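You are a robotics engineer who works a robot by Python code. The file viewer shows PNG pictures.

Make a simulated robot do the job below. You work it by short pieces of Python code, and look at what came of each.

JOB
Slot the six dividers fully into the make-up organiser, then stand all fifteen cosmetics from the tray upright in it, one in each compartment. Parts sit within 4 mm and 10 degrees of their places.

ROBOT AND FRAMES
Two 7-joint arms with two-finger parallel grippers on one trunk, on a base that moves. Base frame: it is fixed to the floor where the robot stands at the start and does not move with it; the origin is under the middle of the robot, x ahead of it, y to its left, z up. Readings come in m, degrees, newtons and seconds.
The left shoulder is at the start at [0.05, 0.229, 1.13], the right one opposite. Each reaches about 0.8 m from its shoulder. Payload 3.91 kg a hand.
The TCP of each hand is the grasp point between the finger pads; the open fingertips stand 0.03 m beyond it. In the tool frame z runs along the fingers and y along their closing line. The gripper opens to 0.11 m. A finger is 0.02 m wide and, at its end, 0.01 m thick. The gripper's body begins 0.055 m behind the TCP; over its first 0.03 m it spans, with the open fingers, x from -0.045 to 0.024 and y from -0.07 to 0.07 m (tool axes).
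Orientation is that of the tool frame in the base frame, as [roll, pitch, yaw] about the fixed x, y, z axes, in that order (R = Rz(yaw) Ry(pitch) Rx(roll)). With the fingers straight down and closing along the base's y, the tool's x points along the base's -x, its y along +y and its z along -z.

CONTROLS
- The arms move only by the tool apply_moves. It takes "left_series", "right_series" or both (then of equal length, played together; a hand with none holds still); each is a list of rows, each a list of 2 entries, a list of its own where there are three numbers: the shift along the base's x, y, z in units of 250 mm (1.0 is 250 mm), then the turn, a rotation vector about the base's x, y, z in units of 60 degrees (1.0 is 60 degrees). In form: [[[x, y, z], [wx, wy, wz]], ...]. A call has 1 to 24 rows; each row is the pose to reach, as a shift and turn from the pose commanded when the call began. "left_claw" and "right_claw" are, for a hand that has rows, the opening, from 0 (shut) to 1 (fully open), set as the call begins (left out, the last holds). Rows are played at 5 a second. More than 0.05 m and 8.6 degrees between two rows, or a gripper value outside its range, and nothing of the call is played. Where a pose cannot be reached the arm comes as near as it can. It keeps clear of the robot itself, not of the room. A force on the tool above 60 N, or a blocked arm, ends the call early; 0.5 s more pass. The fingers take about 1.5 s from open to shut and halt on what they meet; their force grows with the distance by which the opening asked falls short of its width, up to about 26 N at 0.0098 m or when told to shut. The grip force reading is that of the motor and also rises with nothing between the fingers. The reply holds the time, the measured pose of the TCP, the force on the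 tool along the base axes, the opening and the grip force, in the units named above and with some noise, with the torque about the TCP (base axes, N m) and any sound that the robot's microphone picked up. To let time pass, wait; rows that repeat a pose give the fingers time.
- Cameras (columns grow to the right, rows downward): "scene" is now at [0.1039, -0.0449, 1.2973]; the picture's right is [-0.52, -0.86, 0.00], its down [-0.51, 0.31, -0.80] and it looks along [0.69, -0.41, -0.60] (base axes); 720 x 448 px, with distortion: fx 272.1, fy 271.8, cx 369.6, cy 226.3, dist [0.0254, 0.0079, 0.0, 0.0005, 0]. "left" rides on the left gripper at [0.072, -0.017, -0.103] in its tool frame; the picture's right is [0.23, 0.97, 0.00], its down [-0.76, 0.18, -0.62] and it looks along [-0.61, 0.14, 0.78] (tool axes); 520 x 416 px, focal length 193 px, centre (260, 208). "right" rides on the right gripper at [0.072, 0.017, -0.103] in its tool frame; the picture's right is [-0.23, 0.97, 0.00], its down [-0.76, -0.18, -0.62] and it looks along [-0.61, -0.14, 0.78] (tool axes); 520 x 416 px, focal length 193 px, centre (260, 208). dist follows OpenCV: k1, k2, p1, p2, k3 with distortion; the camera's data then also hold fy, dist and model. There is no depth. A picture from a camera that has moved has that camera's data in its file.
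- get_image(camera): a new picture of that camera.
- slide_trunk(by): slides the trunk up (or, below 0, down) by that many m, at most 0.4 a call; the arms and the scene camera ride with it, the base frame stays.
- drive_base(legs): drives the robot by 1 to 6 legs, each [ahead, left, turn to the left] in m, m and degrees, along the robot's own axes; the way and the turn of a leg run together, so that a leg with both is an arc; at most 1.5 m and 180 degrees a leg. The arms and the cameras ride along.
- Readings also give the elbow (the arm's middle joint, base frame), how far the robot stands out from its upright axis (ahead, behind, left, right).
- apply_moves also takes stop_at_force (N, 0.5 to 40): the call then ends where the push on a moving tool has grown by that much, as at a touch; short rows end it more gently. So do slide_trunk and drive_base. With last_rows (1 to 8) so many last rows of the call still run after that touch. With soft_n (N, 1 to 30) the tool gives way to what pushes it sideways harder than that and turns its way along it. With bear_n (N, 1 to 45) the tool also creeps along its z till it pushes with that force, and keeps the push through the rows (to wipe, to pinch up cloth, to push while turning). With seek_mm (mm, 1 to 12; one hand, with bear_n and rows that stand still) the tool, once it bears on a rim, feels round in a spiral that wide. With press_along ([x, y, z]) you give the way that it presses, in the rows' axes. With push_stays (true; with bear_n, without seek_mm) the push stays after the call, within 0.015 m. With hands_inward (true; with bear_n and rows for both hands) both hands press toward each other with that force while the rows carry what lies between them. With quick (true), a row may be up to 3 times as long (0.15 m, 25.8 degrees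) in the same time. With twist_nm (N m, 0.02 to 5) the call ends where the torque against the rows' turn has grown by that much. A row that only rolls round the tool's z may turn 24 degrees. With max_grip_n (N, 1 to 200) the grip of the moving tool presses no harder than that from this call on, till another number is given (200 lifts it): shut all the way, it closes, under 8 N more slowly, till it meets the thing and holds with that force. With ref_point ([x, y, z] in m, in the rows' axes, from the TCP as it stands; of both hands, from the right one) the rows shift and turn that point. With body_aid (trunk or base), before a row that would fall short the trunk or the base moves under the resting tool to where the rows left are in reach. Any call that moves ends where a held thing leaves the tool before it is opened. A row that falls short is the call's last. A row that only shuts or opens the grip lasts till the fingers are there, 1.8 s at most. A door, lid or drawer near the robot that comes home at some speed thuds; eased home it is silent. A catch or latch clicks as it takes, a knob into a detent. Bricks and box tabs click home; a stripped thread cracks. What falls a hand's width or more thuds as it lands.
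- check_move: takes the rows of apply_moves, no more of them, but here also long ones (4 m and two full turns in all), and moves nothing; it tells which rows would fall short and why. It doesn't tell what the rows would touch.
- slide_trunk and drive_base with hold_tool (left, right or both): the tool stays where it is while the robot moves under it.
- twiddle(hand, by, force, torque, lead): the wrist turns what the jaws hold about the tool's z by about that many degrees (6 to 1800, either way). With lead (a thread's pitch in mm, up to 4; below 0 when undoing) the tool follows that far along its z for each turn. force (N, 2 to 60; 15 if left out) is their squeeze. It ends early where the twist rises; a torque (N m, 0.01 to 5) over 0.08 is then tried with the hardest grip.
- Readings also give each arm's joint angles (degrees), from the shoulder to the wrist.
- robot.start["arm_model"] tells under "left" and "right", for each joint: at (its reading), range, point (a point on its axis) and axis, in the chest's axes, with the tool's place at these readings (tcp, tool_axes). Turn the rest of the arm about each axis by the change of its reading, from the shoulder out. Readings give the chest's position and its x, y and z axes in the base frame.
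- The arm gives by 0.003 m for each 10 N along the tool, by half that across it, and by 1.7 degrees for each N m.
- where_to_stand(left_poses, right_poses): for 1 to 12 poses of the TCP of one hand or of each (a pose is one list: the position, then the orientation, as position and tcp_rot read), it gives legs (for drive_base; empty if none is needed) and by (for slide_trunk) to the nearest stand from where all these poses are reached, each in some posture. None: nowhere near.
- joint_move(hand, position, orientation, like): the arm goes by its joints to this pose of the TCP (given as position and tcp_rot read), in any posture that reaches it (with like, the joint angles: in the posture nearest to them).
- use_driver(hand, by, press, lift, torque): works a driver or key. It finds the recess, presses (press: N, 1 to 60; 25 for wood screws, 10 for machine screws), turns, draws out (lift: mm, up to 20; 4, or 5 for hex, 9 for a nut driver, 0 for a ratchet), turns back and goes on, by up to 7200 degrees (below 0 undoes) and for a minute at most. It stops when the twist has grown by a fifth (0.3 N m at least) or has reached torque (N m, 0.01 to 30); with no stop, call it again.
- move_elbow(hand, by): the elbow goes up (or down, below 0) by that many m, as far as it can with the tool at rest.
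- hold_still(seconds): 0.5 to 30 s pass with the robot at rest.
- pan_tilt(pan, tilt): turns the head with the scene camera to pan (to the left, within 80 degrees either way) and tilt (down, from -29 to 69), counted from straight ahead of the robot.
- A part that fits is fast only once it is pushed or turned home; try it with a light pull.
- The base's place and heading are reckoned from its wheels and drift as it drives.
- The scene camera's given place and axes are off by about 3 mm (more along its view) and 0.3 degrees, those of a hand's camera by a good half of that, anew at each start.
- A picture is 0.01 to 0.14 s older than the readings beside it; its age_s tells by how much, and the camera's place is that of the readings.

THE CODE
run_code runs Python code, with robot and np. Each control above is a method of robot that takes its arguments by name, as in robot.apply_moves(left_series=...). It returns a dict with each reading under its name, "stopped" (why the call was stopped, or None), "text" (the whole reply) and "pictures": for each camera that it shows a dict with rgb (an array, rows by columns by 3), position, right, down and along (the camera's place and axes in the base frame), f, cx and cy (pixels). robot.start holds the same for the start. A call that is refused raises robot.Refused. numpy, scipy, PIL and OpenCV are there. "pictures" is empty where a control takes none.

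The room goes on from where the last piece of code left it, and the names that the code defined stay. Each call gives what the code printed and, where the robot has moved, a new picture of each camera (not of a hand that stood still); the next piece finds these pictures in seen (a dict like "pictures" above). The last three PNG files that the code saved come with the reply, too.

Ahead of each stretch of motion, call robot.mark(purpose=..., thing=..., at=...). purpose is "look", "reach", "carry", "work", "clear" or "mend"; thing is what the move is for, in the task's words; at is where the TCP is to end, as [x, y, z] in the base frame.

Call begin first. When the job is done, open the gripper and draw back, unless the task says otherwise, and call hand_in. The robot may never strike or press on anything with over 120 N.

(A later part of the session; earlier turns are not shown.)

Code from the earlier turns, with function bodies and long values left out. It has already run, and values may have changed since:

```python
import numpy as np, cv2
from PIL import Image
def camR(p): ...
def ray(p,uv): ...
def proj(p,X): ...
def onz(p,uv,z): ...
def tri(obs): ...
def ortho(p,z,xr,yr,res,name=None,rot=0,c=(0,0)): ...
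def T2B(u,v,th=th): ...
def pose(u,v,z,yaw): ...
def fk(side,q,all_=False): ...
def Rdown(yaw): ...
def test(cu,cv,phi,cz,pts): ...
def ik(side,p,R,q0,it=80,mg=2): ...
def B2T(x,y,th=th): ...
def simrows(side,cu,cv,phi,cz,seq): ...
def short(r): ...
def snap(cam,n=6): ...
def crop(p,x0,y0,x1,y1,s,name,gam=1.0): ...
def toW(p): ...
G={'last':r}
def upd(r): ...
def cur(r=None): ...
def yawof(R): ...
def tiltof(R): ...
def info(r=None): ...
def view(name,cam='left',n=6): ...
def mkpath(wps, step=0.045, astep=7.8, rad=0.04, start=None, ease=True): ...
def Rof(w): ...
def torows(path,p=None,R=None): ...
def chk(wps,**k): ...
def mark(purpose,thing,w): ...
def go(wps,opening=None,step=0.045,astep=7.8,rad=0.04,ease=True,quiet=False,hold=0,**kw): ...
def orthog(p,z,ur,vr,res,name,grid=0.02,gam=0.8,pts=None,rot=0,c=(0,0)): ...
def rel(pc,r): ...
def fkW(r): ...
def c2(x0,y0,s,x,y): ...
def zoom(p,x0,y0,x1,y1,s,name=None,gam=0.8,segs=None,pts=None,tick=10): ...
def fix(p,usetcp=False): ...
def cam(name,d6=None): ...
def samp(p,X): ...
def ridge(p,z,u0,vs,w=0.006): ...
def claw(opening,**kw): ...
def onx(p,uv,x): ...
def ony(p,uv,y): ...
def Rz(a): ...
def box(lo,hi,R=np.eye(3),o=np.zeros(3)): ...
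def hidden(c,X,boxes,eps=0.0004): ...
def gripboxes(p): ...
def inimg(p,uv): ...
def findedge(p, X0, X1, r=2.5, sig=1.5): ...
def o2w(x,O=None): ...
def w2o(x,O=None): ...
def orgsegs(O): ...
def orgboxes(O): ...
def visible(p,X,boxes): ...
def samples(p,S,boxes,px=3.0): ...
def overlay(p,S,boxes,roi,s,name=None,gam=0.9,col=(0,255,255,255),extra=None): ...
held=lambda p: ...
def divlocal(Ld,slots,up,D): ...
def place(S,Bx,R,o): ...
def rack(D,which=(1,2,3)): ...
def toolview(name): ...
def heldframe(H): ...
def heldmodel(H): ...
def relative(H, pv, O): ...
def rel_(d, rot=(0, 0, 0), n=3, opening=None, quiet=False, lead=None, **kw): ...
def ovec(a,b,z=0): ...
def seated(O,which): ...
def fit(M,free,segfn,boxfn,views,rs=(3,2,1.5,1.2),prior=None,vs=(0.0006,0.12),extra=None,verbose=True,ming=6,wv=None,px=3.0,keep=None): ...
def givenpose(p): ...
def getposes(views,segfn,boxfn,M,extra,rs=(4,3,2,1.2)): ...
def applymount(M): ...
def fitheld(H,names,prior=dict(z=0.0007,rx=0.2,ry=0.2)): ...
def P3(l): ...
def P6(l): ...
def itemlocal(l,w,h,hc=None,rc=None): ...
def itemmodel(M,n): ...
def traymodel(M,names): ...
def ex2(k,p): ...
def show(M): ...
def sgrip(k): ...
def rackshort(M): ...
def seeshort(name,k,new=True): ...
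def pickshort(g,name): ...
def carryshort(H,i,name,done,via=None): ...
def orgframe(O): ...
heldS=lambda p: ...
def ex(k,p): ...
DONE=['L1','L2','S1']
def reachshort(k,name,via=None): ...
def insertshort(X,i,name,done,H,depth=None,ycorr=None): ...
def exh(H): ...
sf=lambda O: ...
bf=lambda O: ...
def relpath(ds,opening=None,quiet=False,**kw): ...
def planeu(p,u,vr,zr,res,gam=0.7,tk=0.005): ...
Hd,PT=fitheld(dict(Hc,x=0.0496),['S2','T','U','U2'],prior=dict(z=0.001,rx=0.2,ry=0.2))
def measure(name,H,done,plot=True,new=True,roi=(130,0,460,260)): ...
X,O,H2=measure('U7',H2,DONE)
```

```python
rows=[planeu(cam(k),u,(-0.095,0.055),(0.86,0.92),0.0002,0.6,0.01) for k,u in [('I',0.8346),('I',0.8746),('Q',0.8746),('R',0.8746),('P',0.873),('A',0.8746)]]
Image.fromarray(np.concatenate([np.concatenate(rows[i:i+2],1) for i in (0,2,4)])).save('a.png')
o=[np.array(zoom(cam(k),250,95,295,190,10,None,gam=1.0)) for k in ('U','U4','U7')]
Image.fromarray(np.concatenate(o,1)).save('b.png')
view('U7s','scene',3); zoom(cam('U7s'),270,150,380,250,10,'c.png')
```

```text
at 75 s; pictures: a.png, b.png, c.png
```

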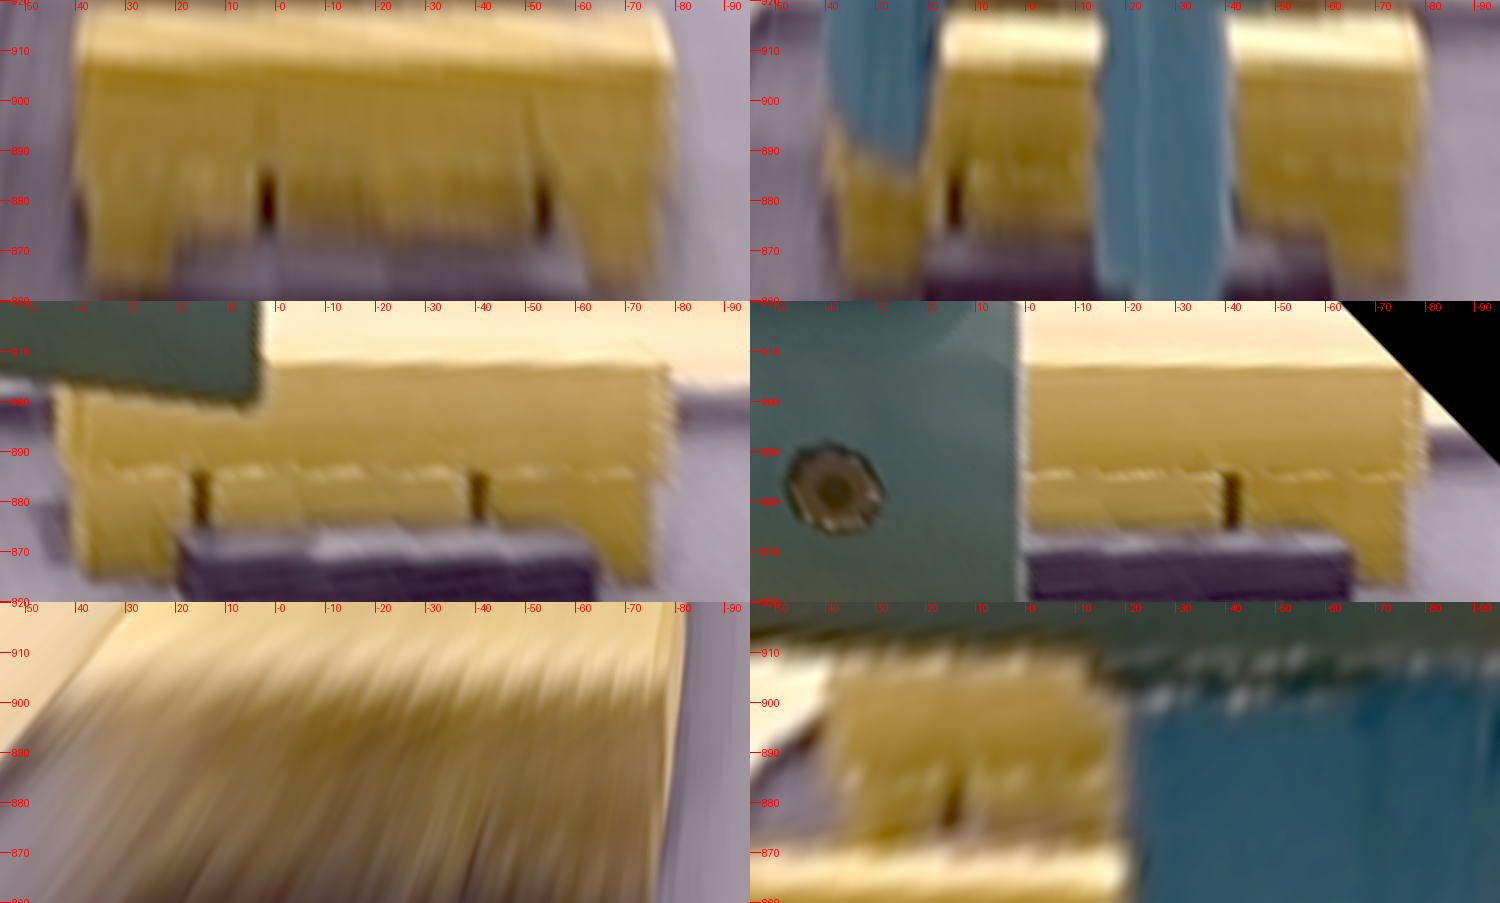

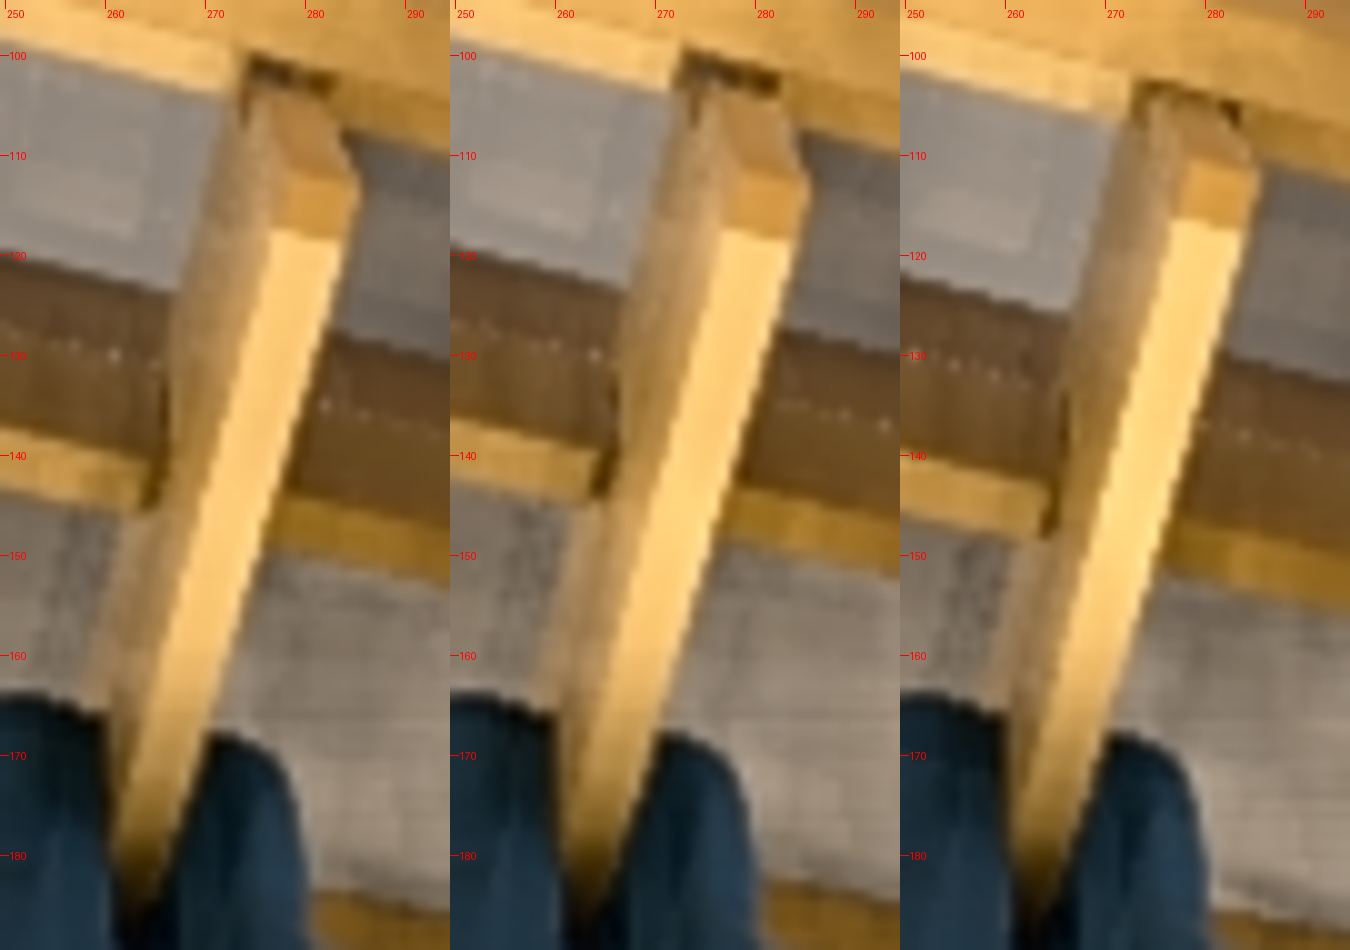

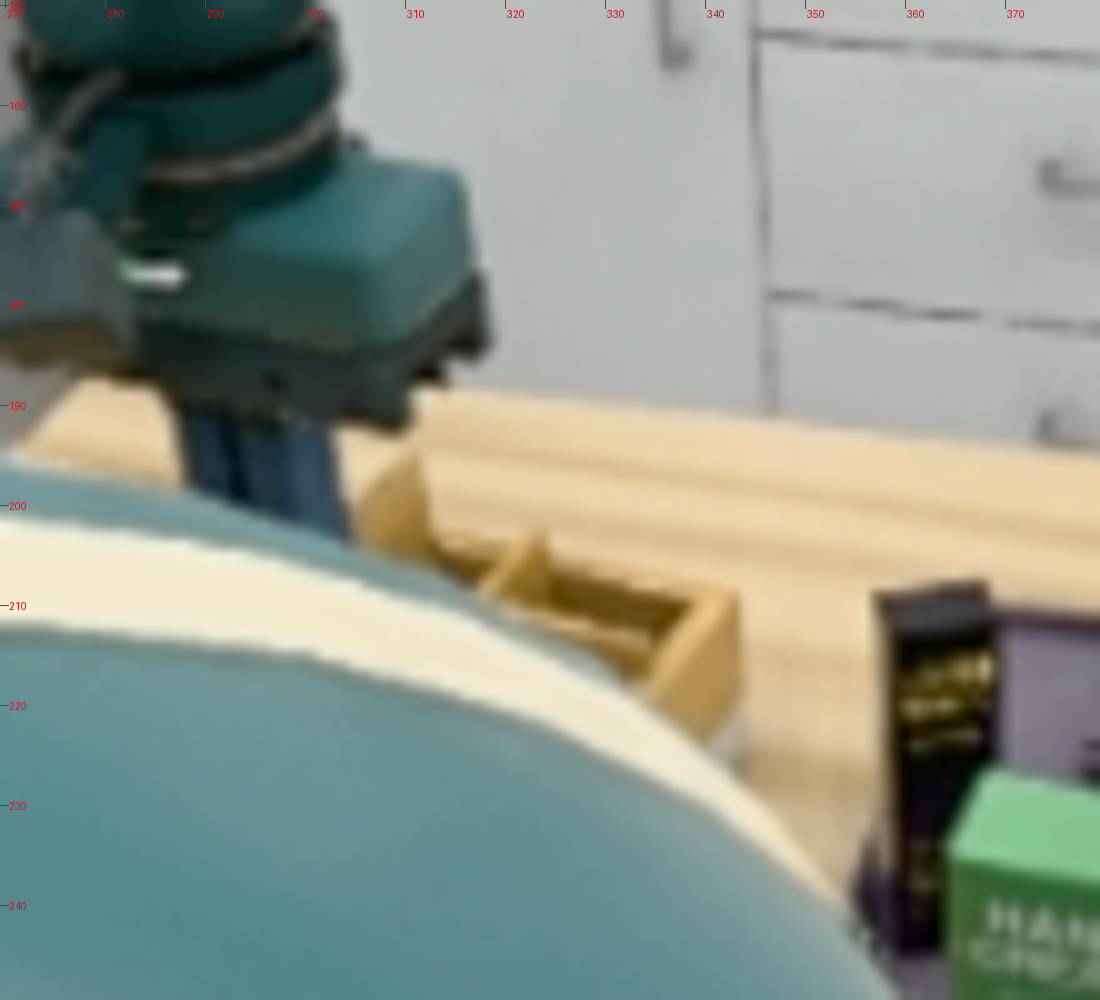

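```python
def heldmodel2(H):
    S,B=heldmodel(H); R,o=heldframe(H); td,e,he,hd=H['td'],H['e'],H['he'],H['hd']
    ex_=np.array([[(-td/2+0.0007,0,0),(td/2-0.0007,0,0)],[(-td/2+0.0005,-e,-he),(td/2-0.0005,-e,-he)],[(-td/2+0.0005,0,-hd),(td/2-0.0005,0,-hd)]])
    return np.concatenate([S,ex_@R.T+o]),B
for k in ('S2','T','U','U2','U3','U4','U5','U6','U7'):
    Hk,PT=fit(dict(Hd,y=-0.0004,rx=-0.1,psi=0.),['x','z','ry'],lambda H:heldmodel2(H)[0],lambda H:heldmodel2(H)[1],[toolview(k)],vs=(1e-6,1e-4),prior=dict(x=0.002,z=0.001,ry=2),rs=(2,1.5,1.2,1.2),px=1.0,verbose=False)
    p=cam('T_'+k); R,o=heldframe(Hd)
    out=[]
    for b_,z_ in ((-Hd['e'],0),(0,0)):
        X0=np.array([[a,b_,z_] for a in (-0.0008,0,0.0008)])@R.T+o; q,n,off,g=findedge(p,X0,X0+R@[1e-4,0,0],2.5,3); out.append(off.mean())
    print(k,'x %.2f z %.2f ry %.2f'%(Hk['x']*1e3,Hk['z']*1e3,Hk['ry']),{a:round(b,4) for a,b in G['sd'].items()},np.round(out,2))
o=[np.array(zoom(cam(k),262,95,292,150,16,None,gam=1.3)) for k in ('U4','U5','U7')]
Image.fromarray(np.concatenate(o,1)).save('b.png')
```

```text
S2 x 49.53 z 8.76 ry 0.24 {'x': np.float64(0.0001), 'z': np.float64(0.0002), 'ry': np.float64(0.2276)} [-0.21 -0.45]
T x 49.46 z 8.93 ry 0.16 {'x': np.float64(0.0001), 'z': np.float64(0.0002), 'ry': np.float64(0.2301)} [-0.3  -0.46]
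U x 49.52 z 9.40 ry -0.12 {'x': np.float64(0.0001), 'z': np.float64(0.0002), 'ry': np.float64(0.2221)} [0.22 0.06]
U2 x 49.56 z 9.35 ry -0.31 {'x': np.float64(0.0001), 'z': np.float64(0.0002), 'ry': np.float64(0.2221)} [0.23 0.06]
U3 x 49.56 z 9.44 ry -0.40 {'x': np.float64(0.0001), 'z': np.float64(0.0002), 'ry': np.float64(0.2119)} [0.27 0.14]
U4 x 49.59 z 9.37 ry -0.21 {'x': np.float64(0.0001), 'z': np.float64(0.0002), 'ry': np.float64(0.2265)} [0.31 0.13]
U5 x 49.68 z 9.90 ry -1.10 {'x': np.float64(0.0001), 'z': np.float64(0.0002), 'ry': np.float64(0.2158)} [0.68 0.6 ]
U6 x 49.84 z 9.88 ry -0.06 {'x': np.float64(0.0001), 'z': np.float64(0.0002), 'ry': np.float64(0.2161)} [1.39 0.98]
U7 x 49.88 z 10.27 ry -0.94 {'x': np.float64(0.0001), 'z': np.float64(0.0002), 'ry': np.float64(0.224)} [1.34 1.23]
at 75 s; pictures: b.png
```

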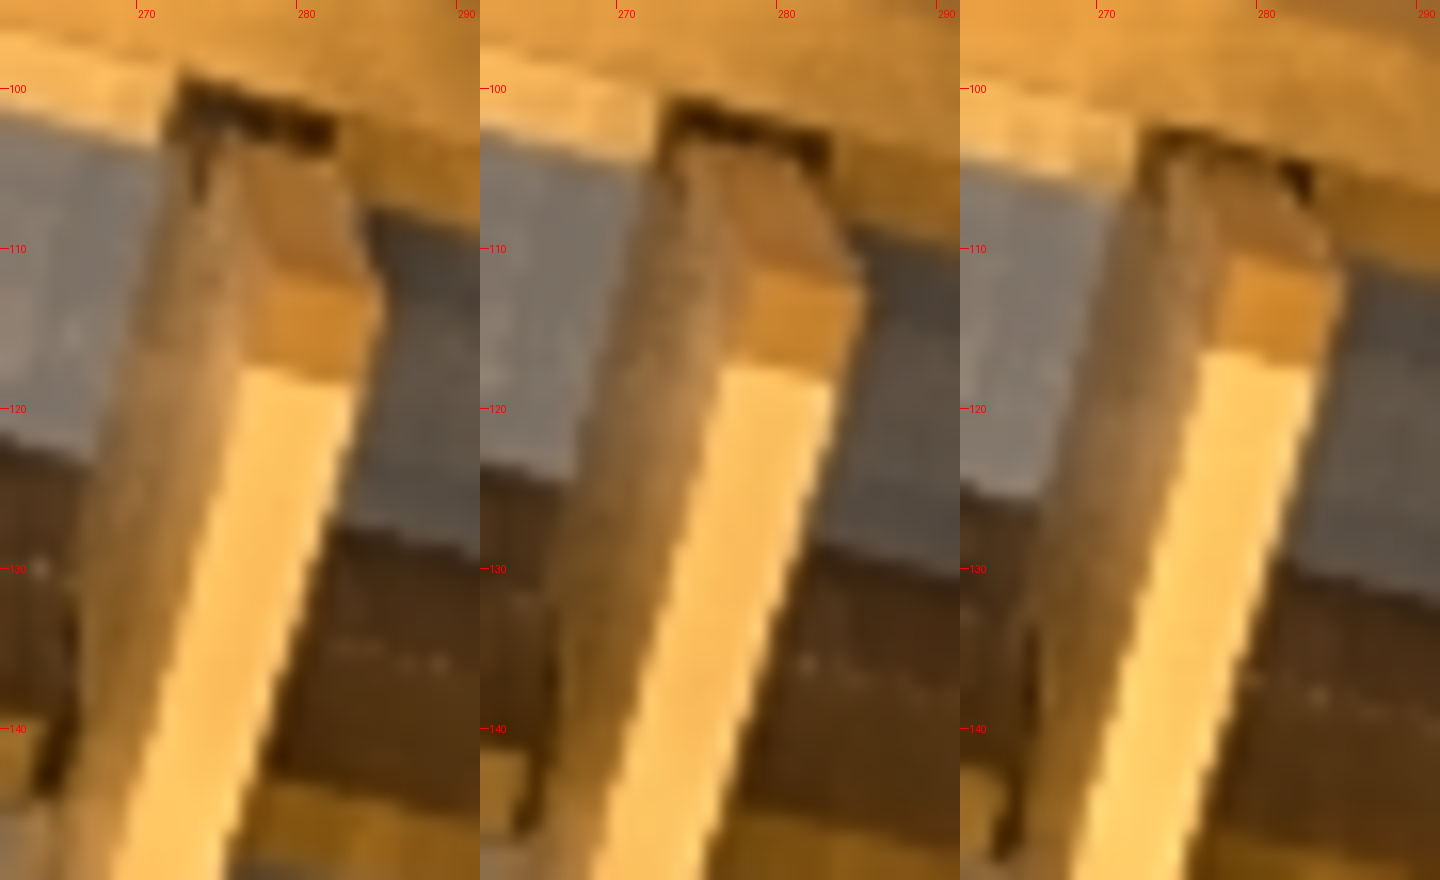

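```python
r=relpath([ovec(a*1e-3,-0.0001,z*1e-3) for a,z in [(-0.3,0.9),(-0.8,1.1),(-1.2,1.1),(-1.2,1.1),(-1.2,1.1)]])
X,O,H2=measure('U8',Hd,DONE)
```

```text
t 76.3 pos [0.777  0.2147 0.9511] yaw -8.00 tilt [0.03 0.2 ] F [ 1.5 -0.4  0.5] T [-0.02 -0.03 -0.02] open 0.0029 gf 25.5 
  q [75.1, 118.4, -85.1, 91.3, 96.9, -81.8, 15.6] chest z 1.147 stopped None
  EXTRA ["left joints allow a turn about the tool's z of: [180.0, -160.0]"]
u=0.7174(0.0009) v=0.1408(0.0009) psi=-8.1346(0.0994) daL1=0.0002(0.0000) dbL1=0.0001(0.0002) daL2=-0.0001(0.0001) dbL2=-0.0000(0.0001) dbS1=-0.0001(0.0001)
   U8 1036 mad 0.13 [ 0.1 -0.2 -0.3] [ 0.14  0.03 -0.  ]
x=0.0497(0.0003) y=-0.0005(0.0001) z=0.0093(0.0004) rx=-0.1223(0.1210) ry=-0.0384(0.1483) psi=-0.0301(0.1300)
   T_U8 56 mad 0.10 [-0.  0. -0.] [0. 0. 0.]
[[ -1.15  81.1   28.5 ]
 [111.43  81.42  28.14]
 [ -1.23  81.16   4.  ]
 [111.35  81.48   3.64]
 [ -1.3   81.2  -16.1 ]
 [111.29  81.53 -16.46]] 
 tcp [0.777  0.2148 0.9508] yaw -8.00 [0.1662 0.2285]
at 76 s; pictures: scene, a.png
```

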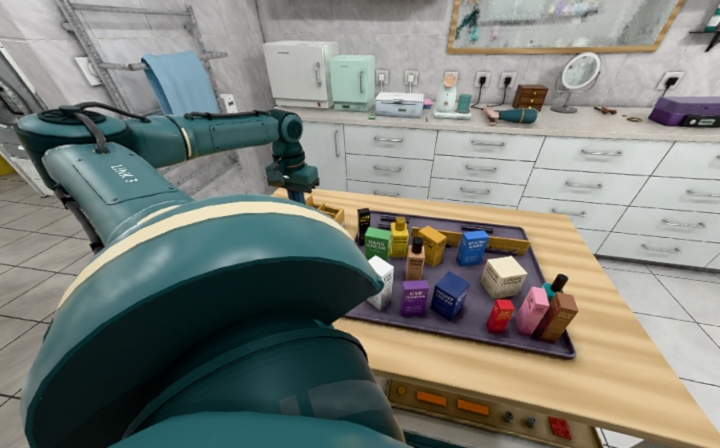

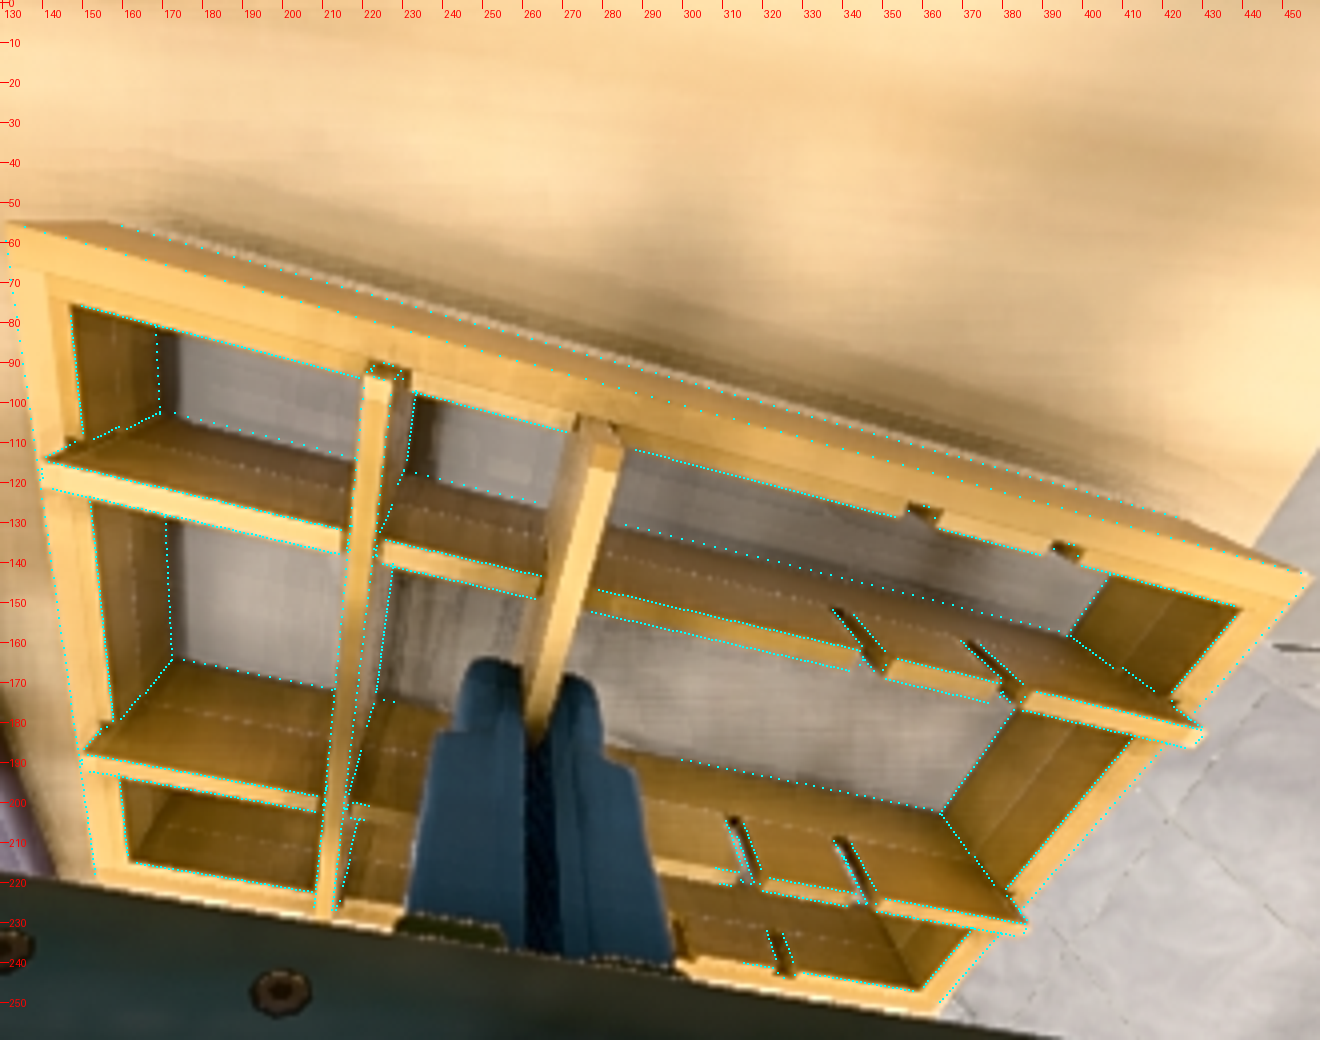

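```python
seq=[]
for f,da,dz in [(0.35,0,0),(0.7,0,-0.2),(1,0,-0.6),(1,0.1,-2.5),(1,0.25,-6),(1,0.3,-10),(1,0.3,-14),(1,0.3,-18),(1,0.3,-20)]:
    t_=np.radians(1.8*f); seq.append(np.r_[ovec(t_*0.0555+da*1e-3,0.0003*f,-t_*0.048+dz*1e-3),ovec(0,1.8*f,0)])
r=relpath(seq,stop_at_force=5)
X,O,H2=measure('U9',Hd,DONE)
```

```text
t 78.0 pos [0.7772 0.2137 0.9482] yaw -7.90 tilt [0.53 1.64] F [ 0.2 -0.4 -0.2] T [0.02 0.02 0.  ] open 0.0029 gf 25.8 
  q [74.6, 117.3, -85.1, 89.8, 97.4, -82.8, 15.2] chest z 1.1469 stopped stopped in row 6 (left hand): the force on the tool changed by as much as was asked; the commanded pose now lies on the row's line, as far along as the tool got
  EXTRA ["left joints allow a turn about the tool's z of: [180.0, -160.0]", "stopped in row 6 (left hand): the force on the tool changed by as much as was asked; the commanded pose now lies on the row's line, as far along as the tool got"]
u=0.7166(0.0009) v=0.1397(0.0009) psi=-8.1224(0.0993) daL1=0.0003(0.0000) dbL1=0.0001(0.0001) daL2=-0.0005(0.0001) dbL2=-0.0001(0.0001) dbS1=-0.0001(0.0001)
   U9 1061 mad 0.12 [0.3 0.1 0.3] [-0.07  0.09  0.  ]
x=0.0494(0.0003) y=-0.0005(0.0001) z=0.0093(0.0004) rx=-0.1205(0.1162) ry=-0.0363(0.1488) psi=-0.0118(0.1295)
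   T_U9 55 mad 0.11 [ 0.  0. -0.] [0. 0. 0.]
[[ -0.03  81.29  27.41]
 [112.5   81.74  24.06]
 [ -0.76  81.38   2.92]
 [111.77  81.83  -0.43]
 [ -1.36  81.46 -17.17]
 [111.17  81.91 -20.52]] 
 tcp [0.7773 0.2137 0.9484] yaw -7.90 [0.4602 1.7281]
at 78 s; pictures: scene, a.png
```

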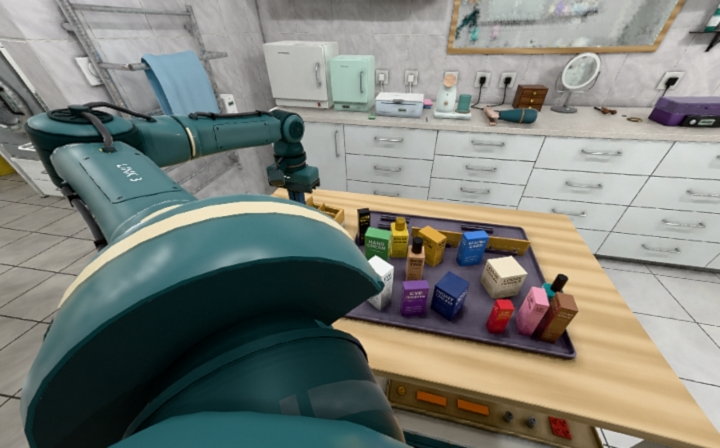

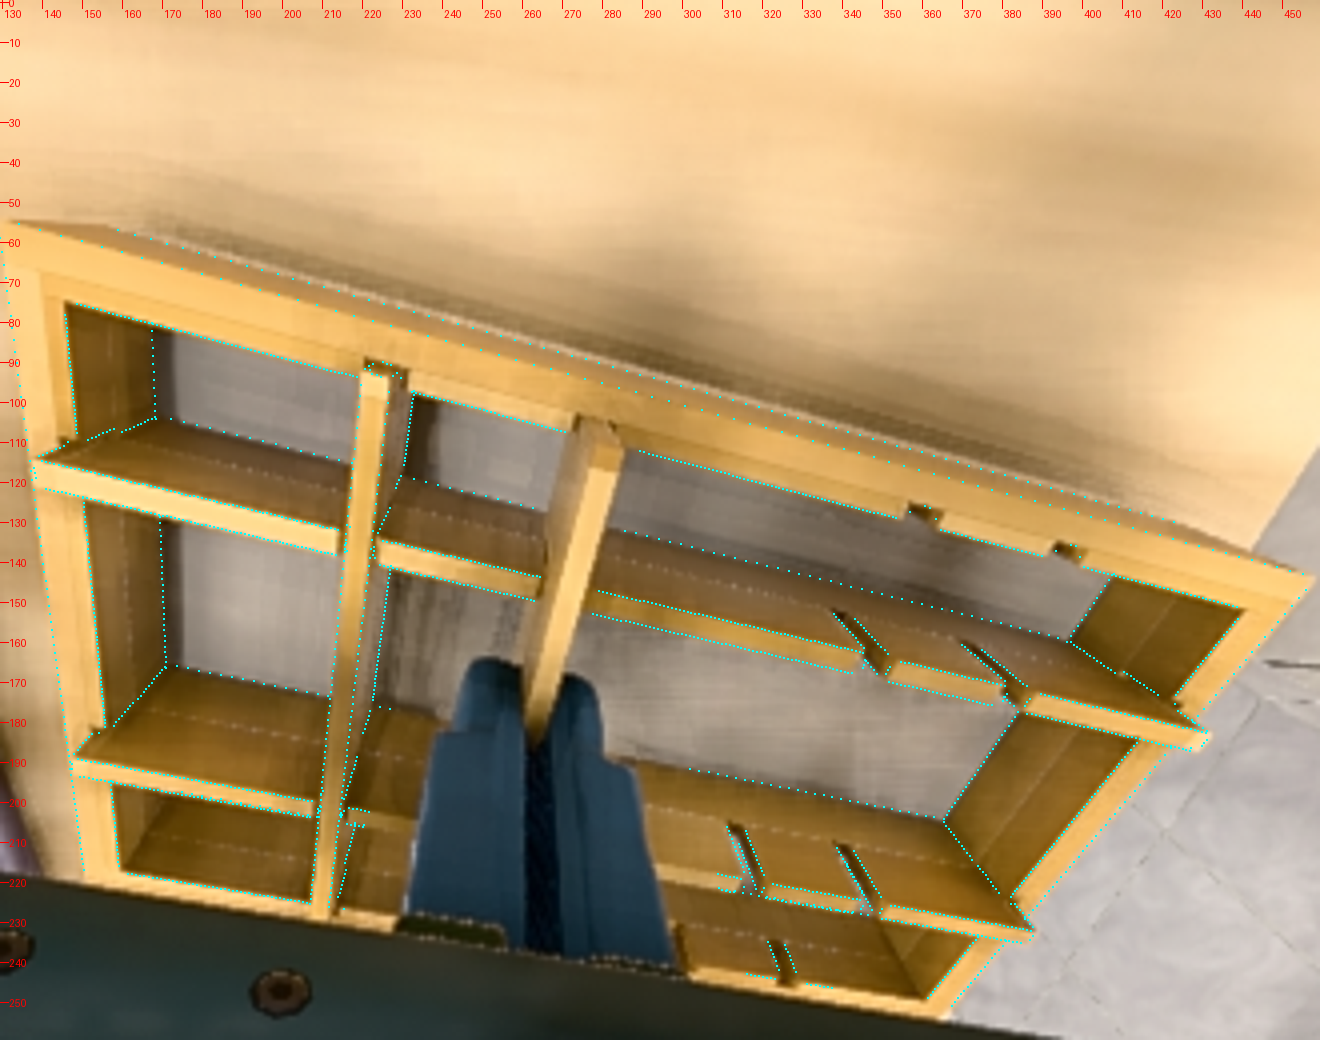

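```python
def nearoff(k):
    p=cam(toolview(k)); R,o=heldframe(Hd); out=[]
    for b_,z_ in ((-Hd['e'],0),(0,0)):
        X0=np.array([[a,b_,z_] for a in (-0.0008,0,0.0008)])@R.T+o; q,n,off,g=findedge(p,X0,X0+R@[1e-4,0,0],2.5,3); out.append(off.mean())
    return np.round(out,2)
print(nearoff('U8'),nearoff('U9'))
o=[np.array(zoom(cam(k),264,96,292,126,17,None,gam=1.3)) for k in ('U8','U9','R')]
Image.fromarray(np.concatenate(o,1)).save('b.png')
o=[np.array(zoom(cam(k),255,125,283,165,17,None,gam=1.0)) for k in ('U8','U9','R')]
Image.fromarray(np.concatenate(o,1)).save('c.png')
```

```text
[1.32 1.23] [1.23 1.17]
at 78 s; pictures: b.png, c.png
```

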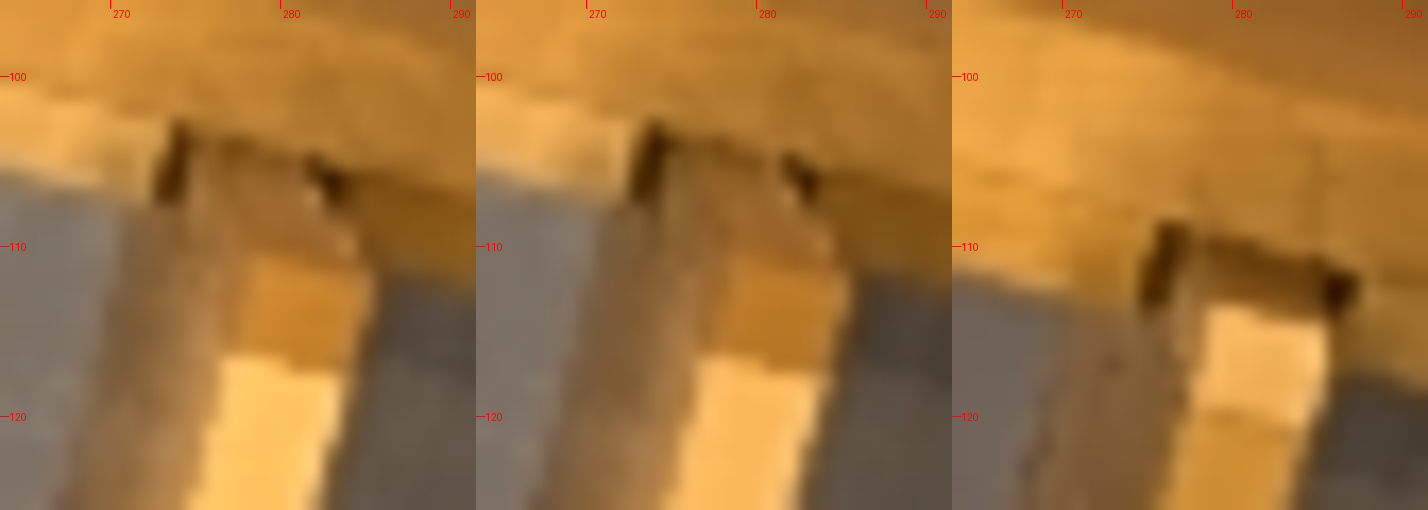

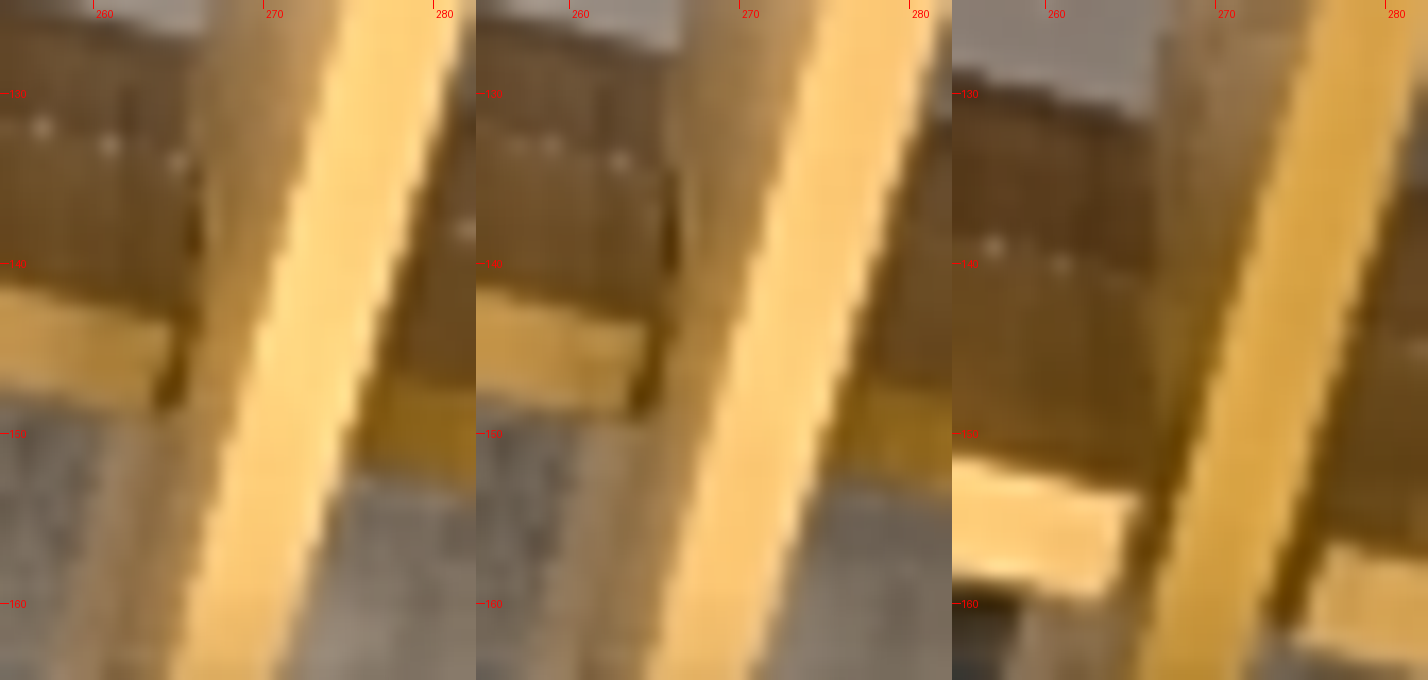

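```python
r=relpath([ovec(a*1e-3,0.0002,z*1e-3) for a,z in [(0.2,0.7),(0.55,0.7),(0.55,-0.5),(0.55,-2.5),(0.55,-6),(0.55,-10),(0.55,-14),(0.55,-17.5)]],stop_at_force=5)
X,O,H2=measure('U10',Hd,DONE); print(nearoff('U10'))
```

```text
t 80.3 pos [0.7785 0.2148 0.9356] yaw -7.90 tilt [0.45 1.76] F [-1.   0.3  1. ] T [ 0.04  0.07 -0.01] open 0.0029 gf 25.9 
  q [74.3, 116.6, -87.5, 89.3, 97.6, -80.3, 15.0] chest z 1.1469 stopped stopped in row 8 (left hand): the force on the tool changed by as much as was asked; the commanded pose now lies on the row's line, as far along as the tool got
  EXTRA ["left joints allow a turn about the tool's z of: [180.0, -160.0]", "stopped in row 8 (left hand): the force on the tool changed by as much as was asked; the commanded pose now lies on the row's line, as far along as the tool got"]
u=0.7172(0.0009) v=0.1405(0.0009) psi=-8.1093(0.0991) daL1=0.0005(0.0000) dbL1=0.0002(0.0001) daL2=-0.0003(0.0001) dbL2=0.0000(0.0001) dbS1=-0.0001(0.0001)
   U10 1046 mad 0.12 [ 0.1 -0.1 -1.7] [ 0.03 -0.01 -0.  ]
x=0.0499(0.0003) y=-0.0005(0.0001) z=0.0093(0.0004) rx=-0.0603(0.1242) ry=-0.0344(0.1489) psi=-0.0274(0.1311)
   T_U10 56 mad 0.15 [-0.  0. -0.] [-0.  0.  0.]
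[[  0.17  81.63  13.01]
 [112.7   82.09   9.61]
 [ -0.57  81.7  -11.48]
 [111.96  82.16 -14.88]
 [ -1.18  81.75 -31.57]
 [111.35  82.21 -34.97]] 
 tcp [0.7786 0.2148 0.9339] yaw -7.90 [0.4744 1.743 ]
[1.49 1.18]
at 80 s; pictures: scene, left, a.png
```

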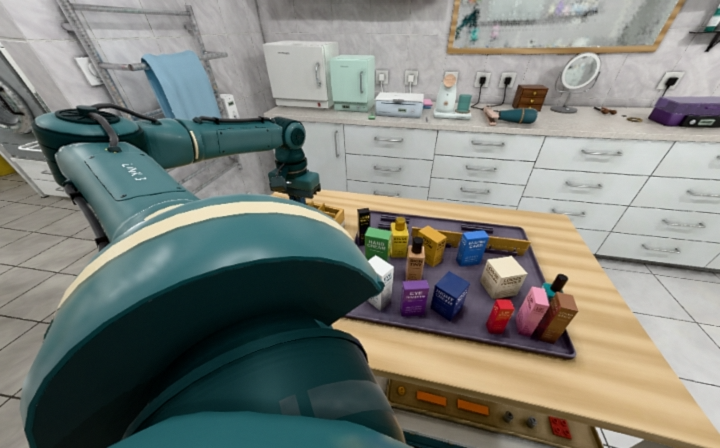

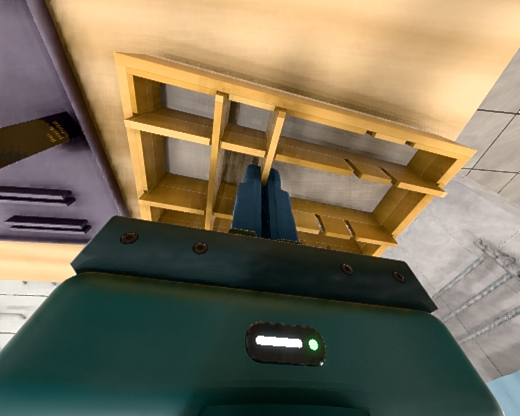

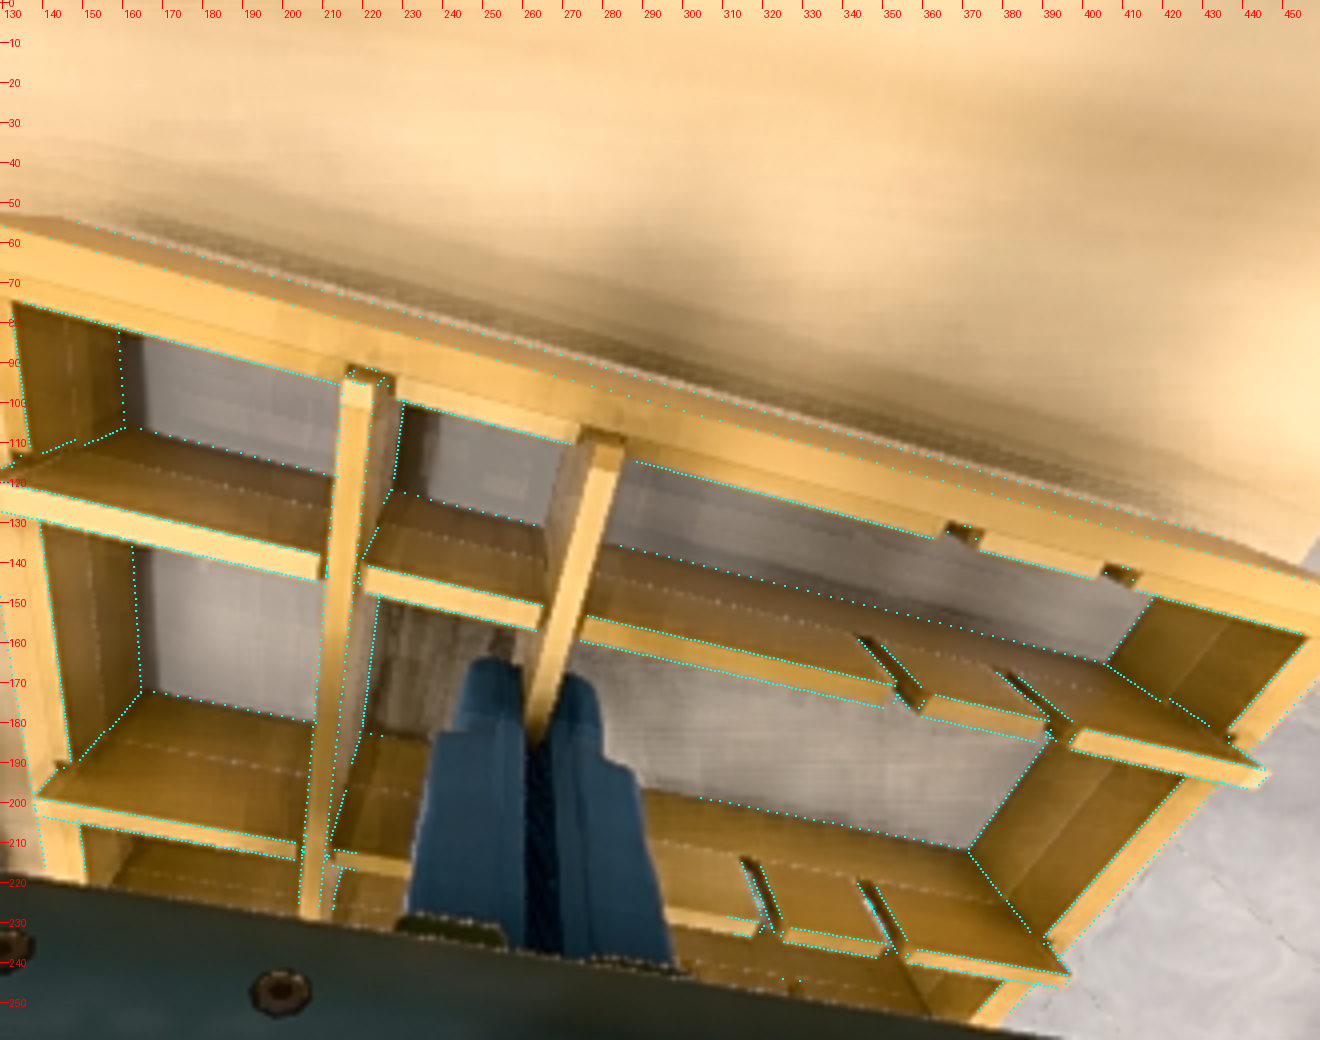

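```python
DONE=['L1','L2','S1','S2']
g,y=reachshort('b','W')
```

```text
t 80.9 pos [0.7785 0.2148 0.9356] yaw -7.90 tilt [0.45 1.76] F [0.6 0.1 0. ] T [-0.01  0.02  0.02] open 0.0137 gf 0.1 
  q [74.3, 116.6, -87.5, 89.3, 97.6, -80.3, 15.0] chest z 1.147 stopped None
  EXTRA ["left joints allow a turn about the tool's z of: [180.0, -160.0]"]
16 rows; every row is in reach
t 84.3 pos [ 0.7976 -0.1239  0.9613] yaw -90.00 tilt [-0.1  0.2] F [-0.1  0.4  0.5] T [-0.02  0.01  0.  ] open 0.0137 gf 0.0 
  q [70.6, 72.0, -64.3, 87.1, 83.9, -96.9, -25.7] chest z 1.1474 stopped None
  EXTRA ["left joints allow a turn about the tool's z of: [140.0, -190.0]"]
u=0.7963(0.0001) v=-0.0729(0.0003) psi=-180.0548(0.1562)
   W 57 mad 0.08 [-0. -0.  0.] [ 0. -0.  0.]
[0.7963 0.7963 0.7963 0.7963 0.7962] grip [ 0.7963 -0.1226  0.919 ] offset [-0.0013  0.0013 -0.0423] yaw -90.05475731730567 given-tcp [0.0001 0.001  0.0011]
at 84 s; pictures: scene, left, a.png
```

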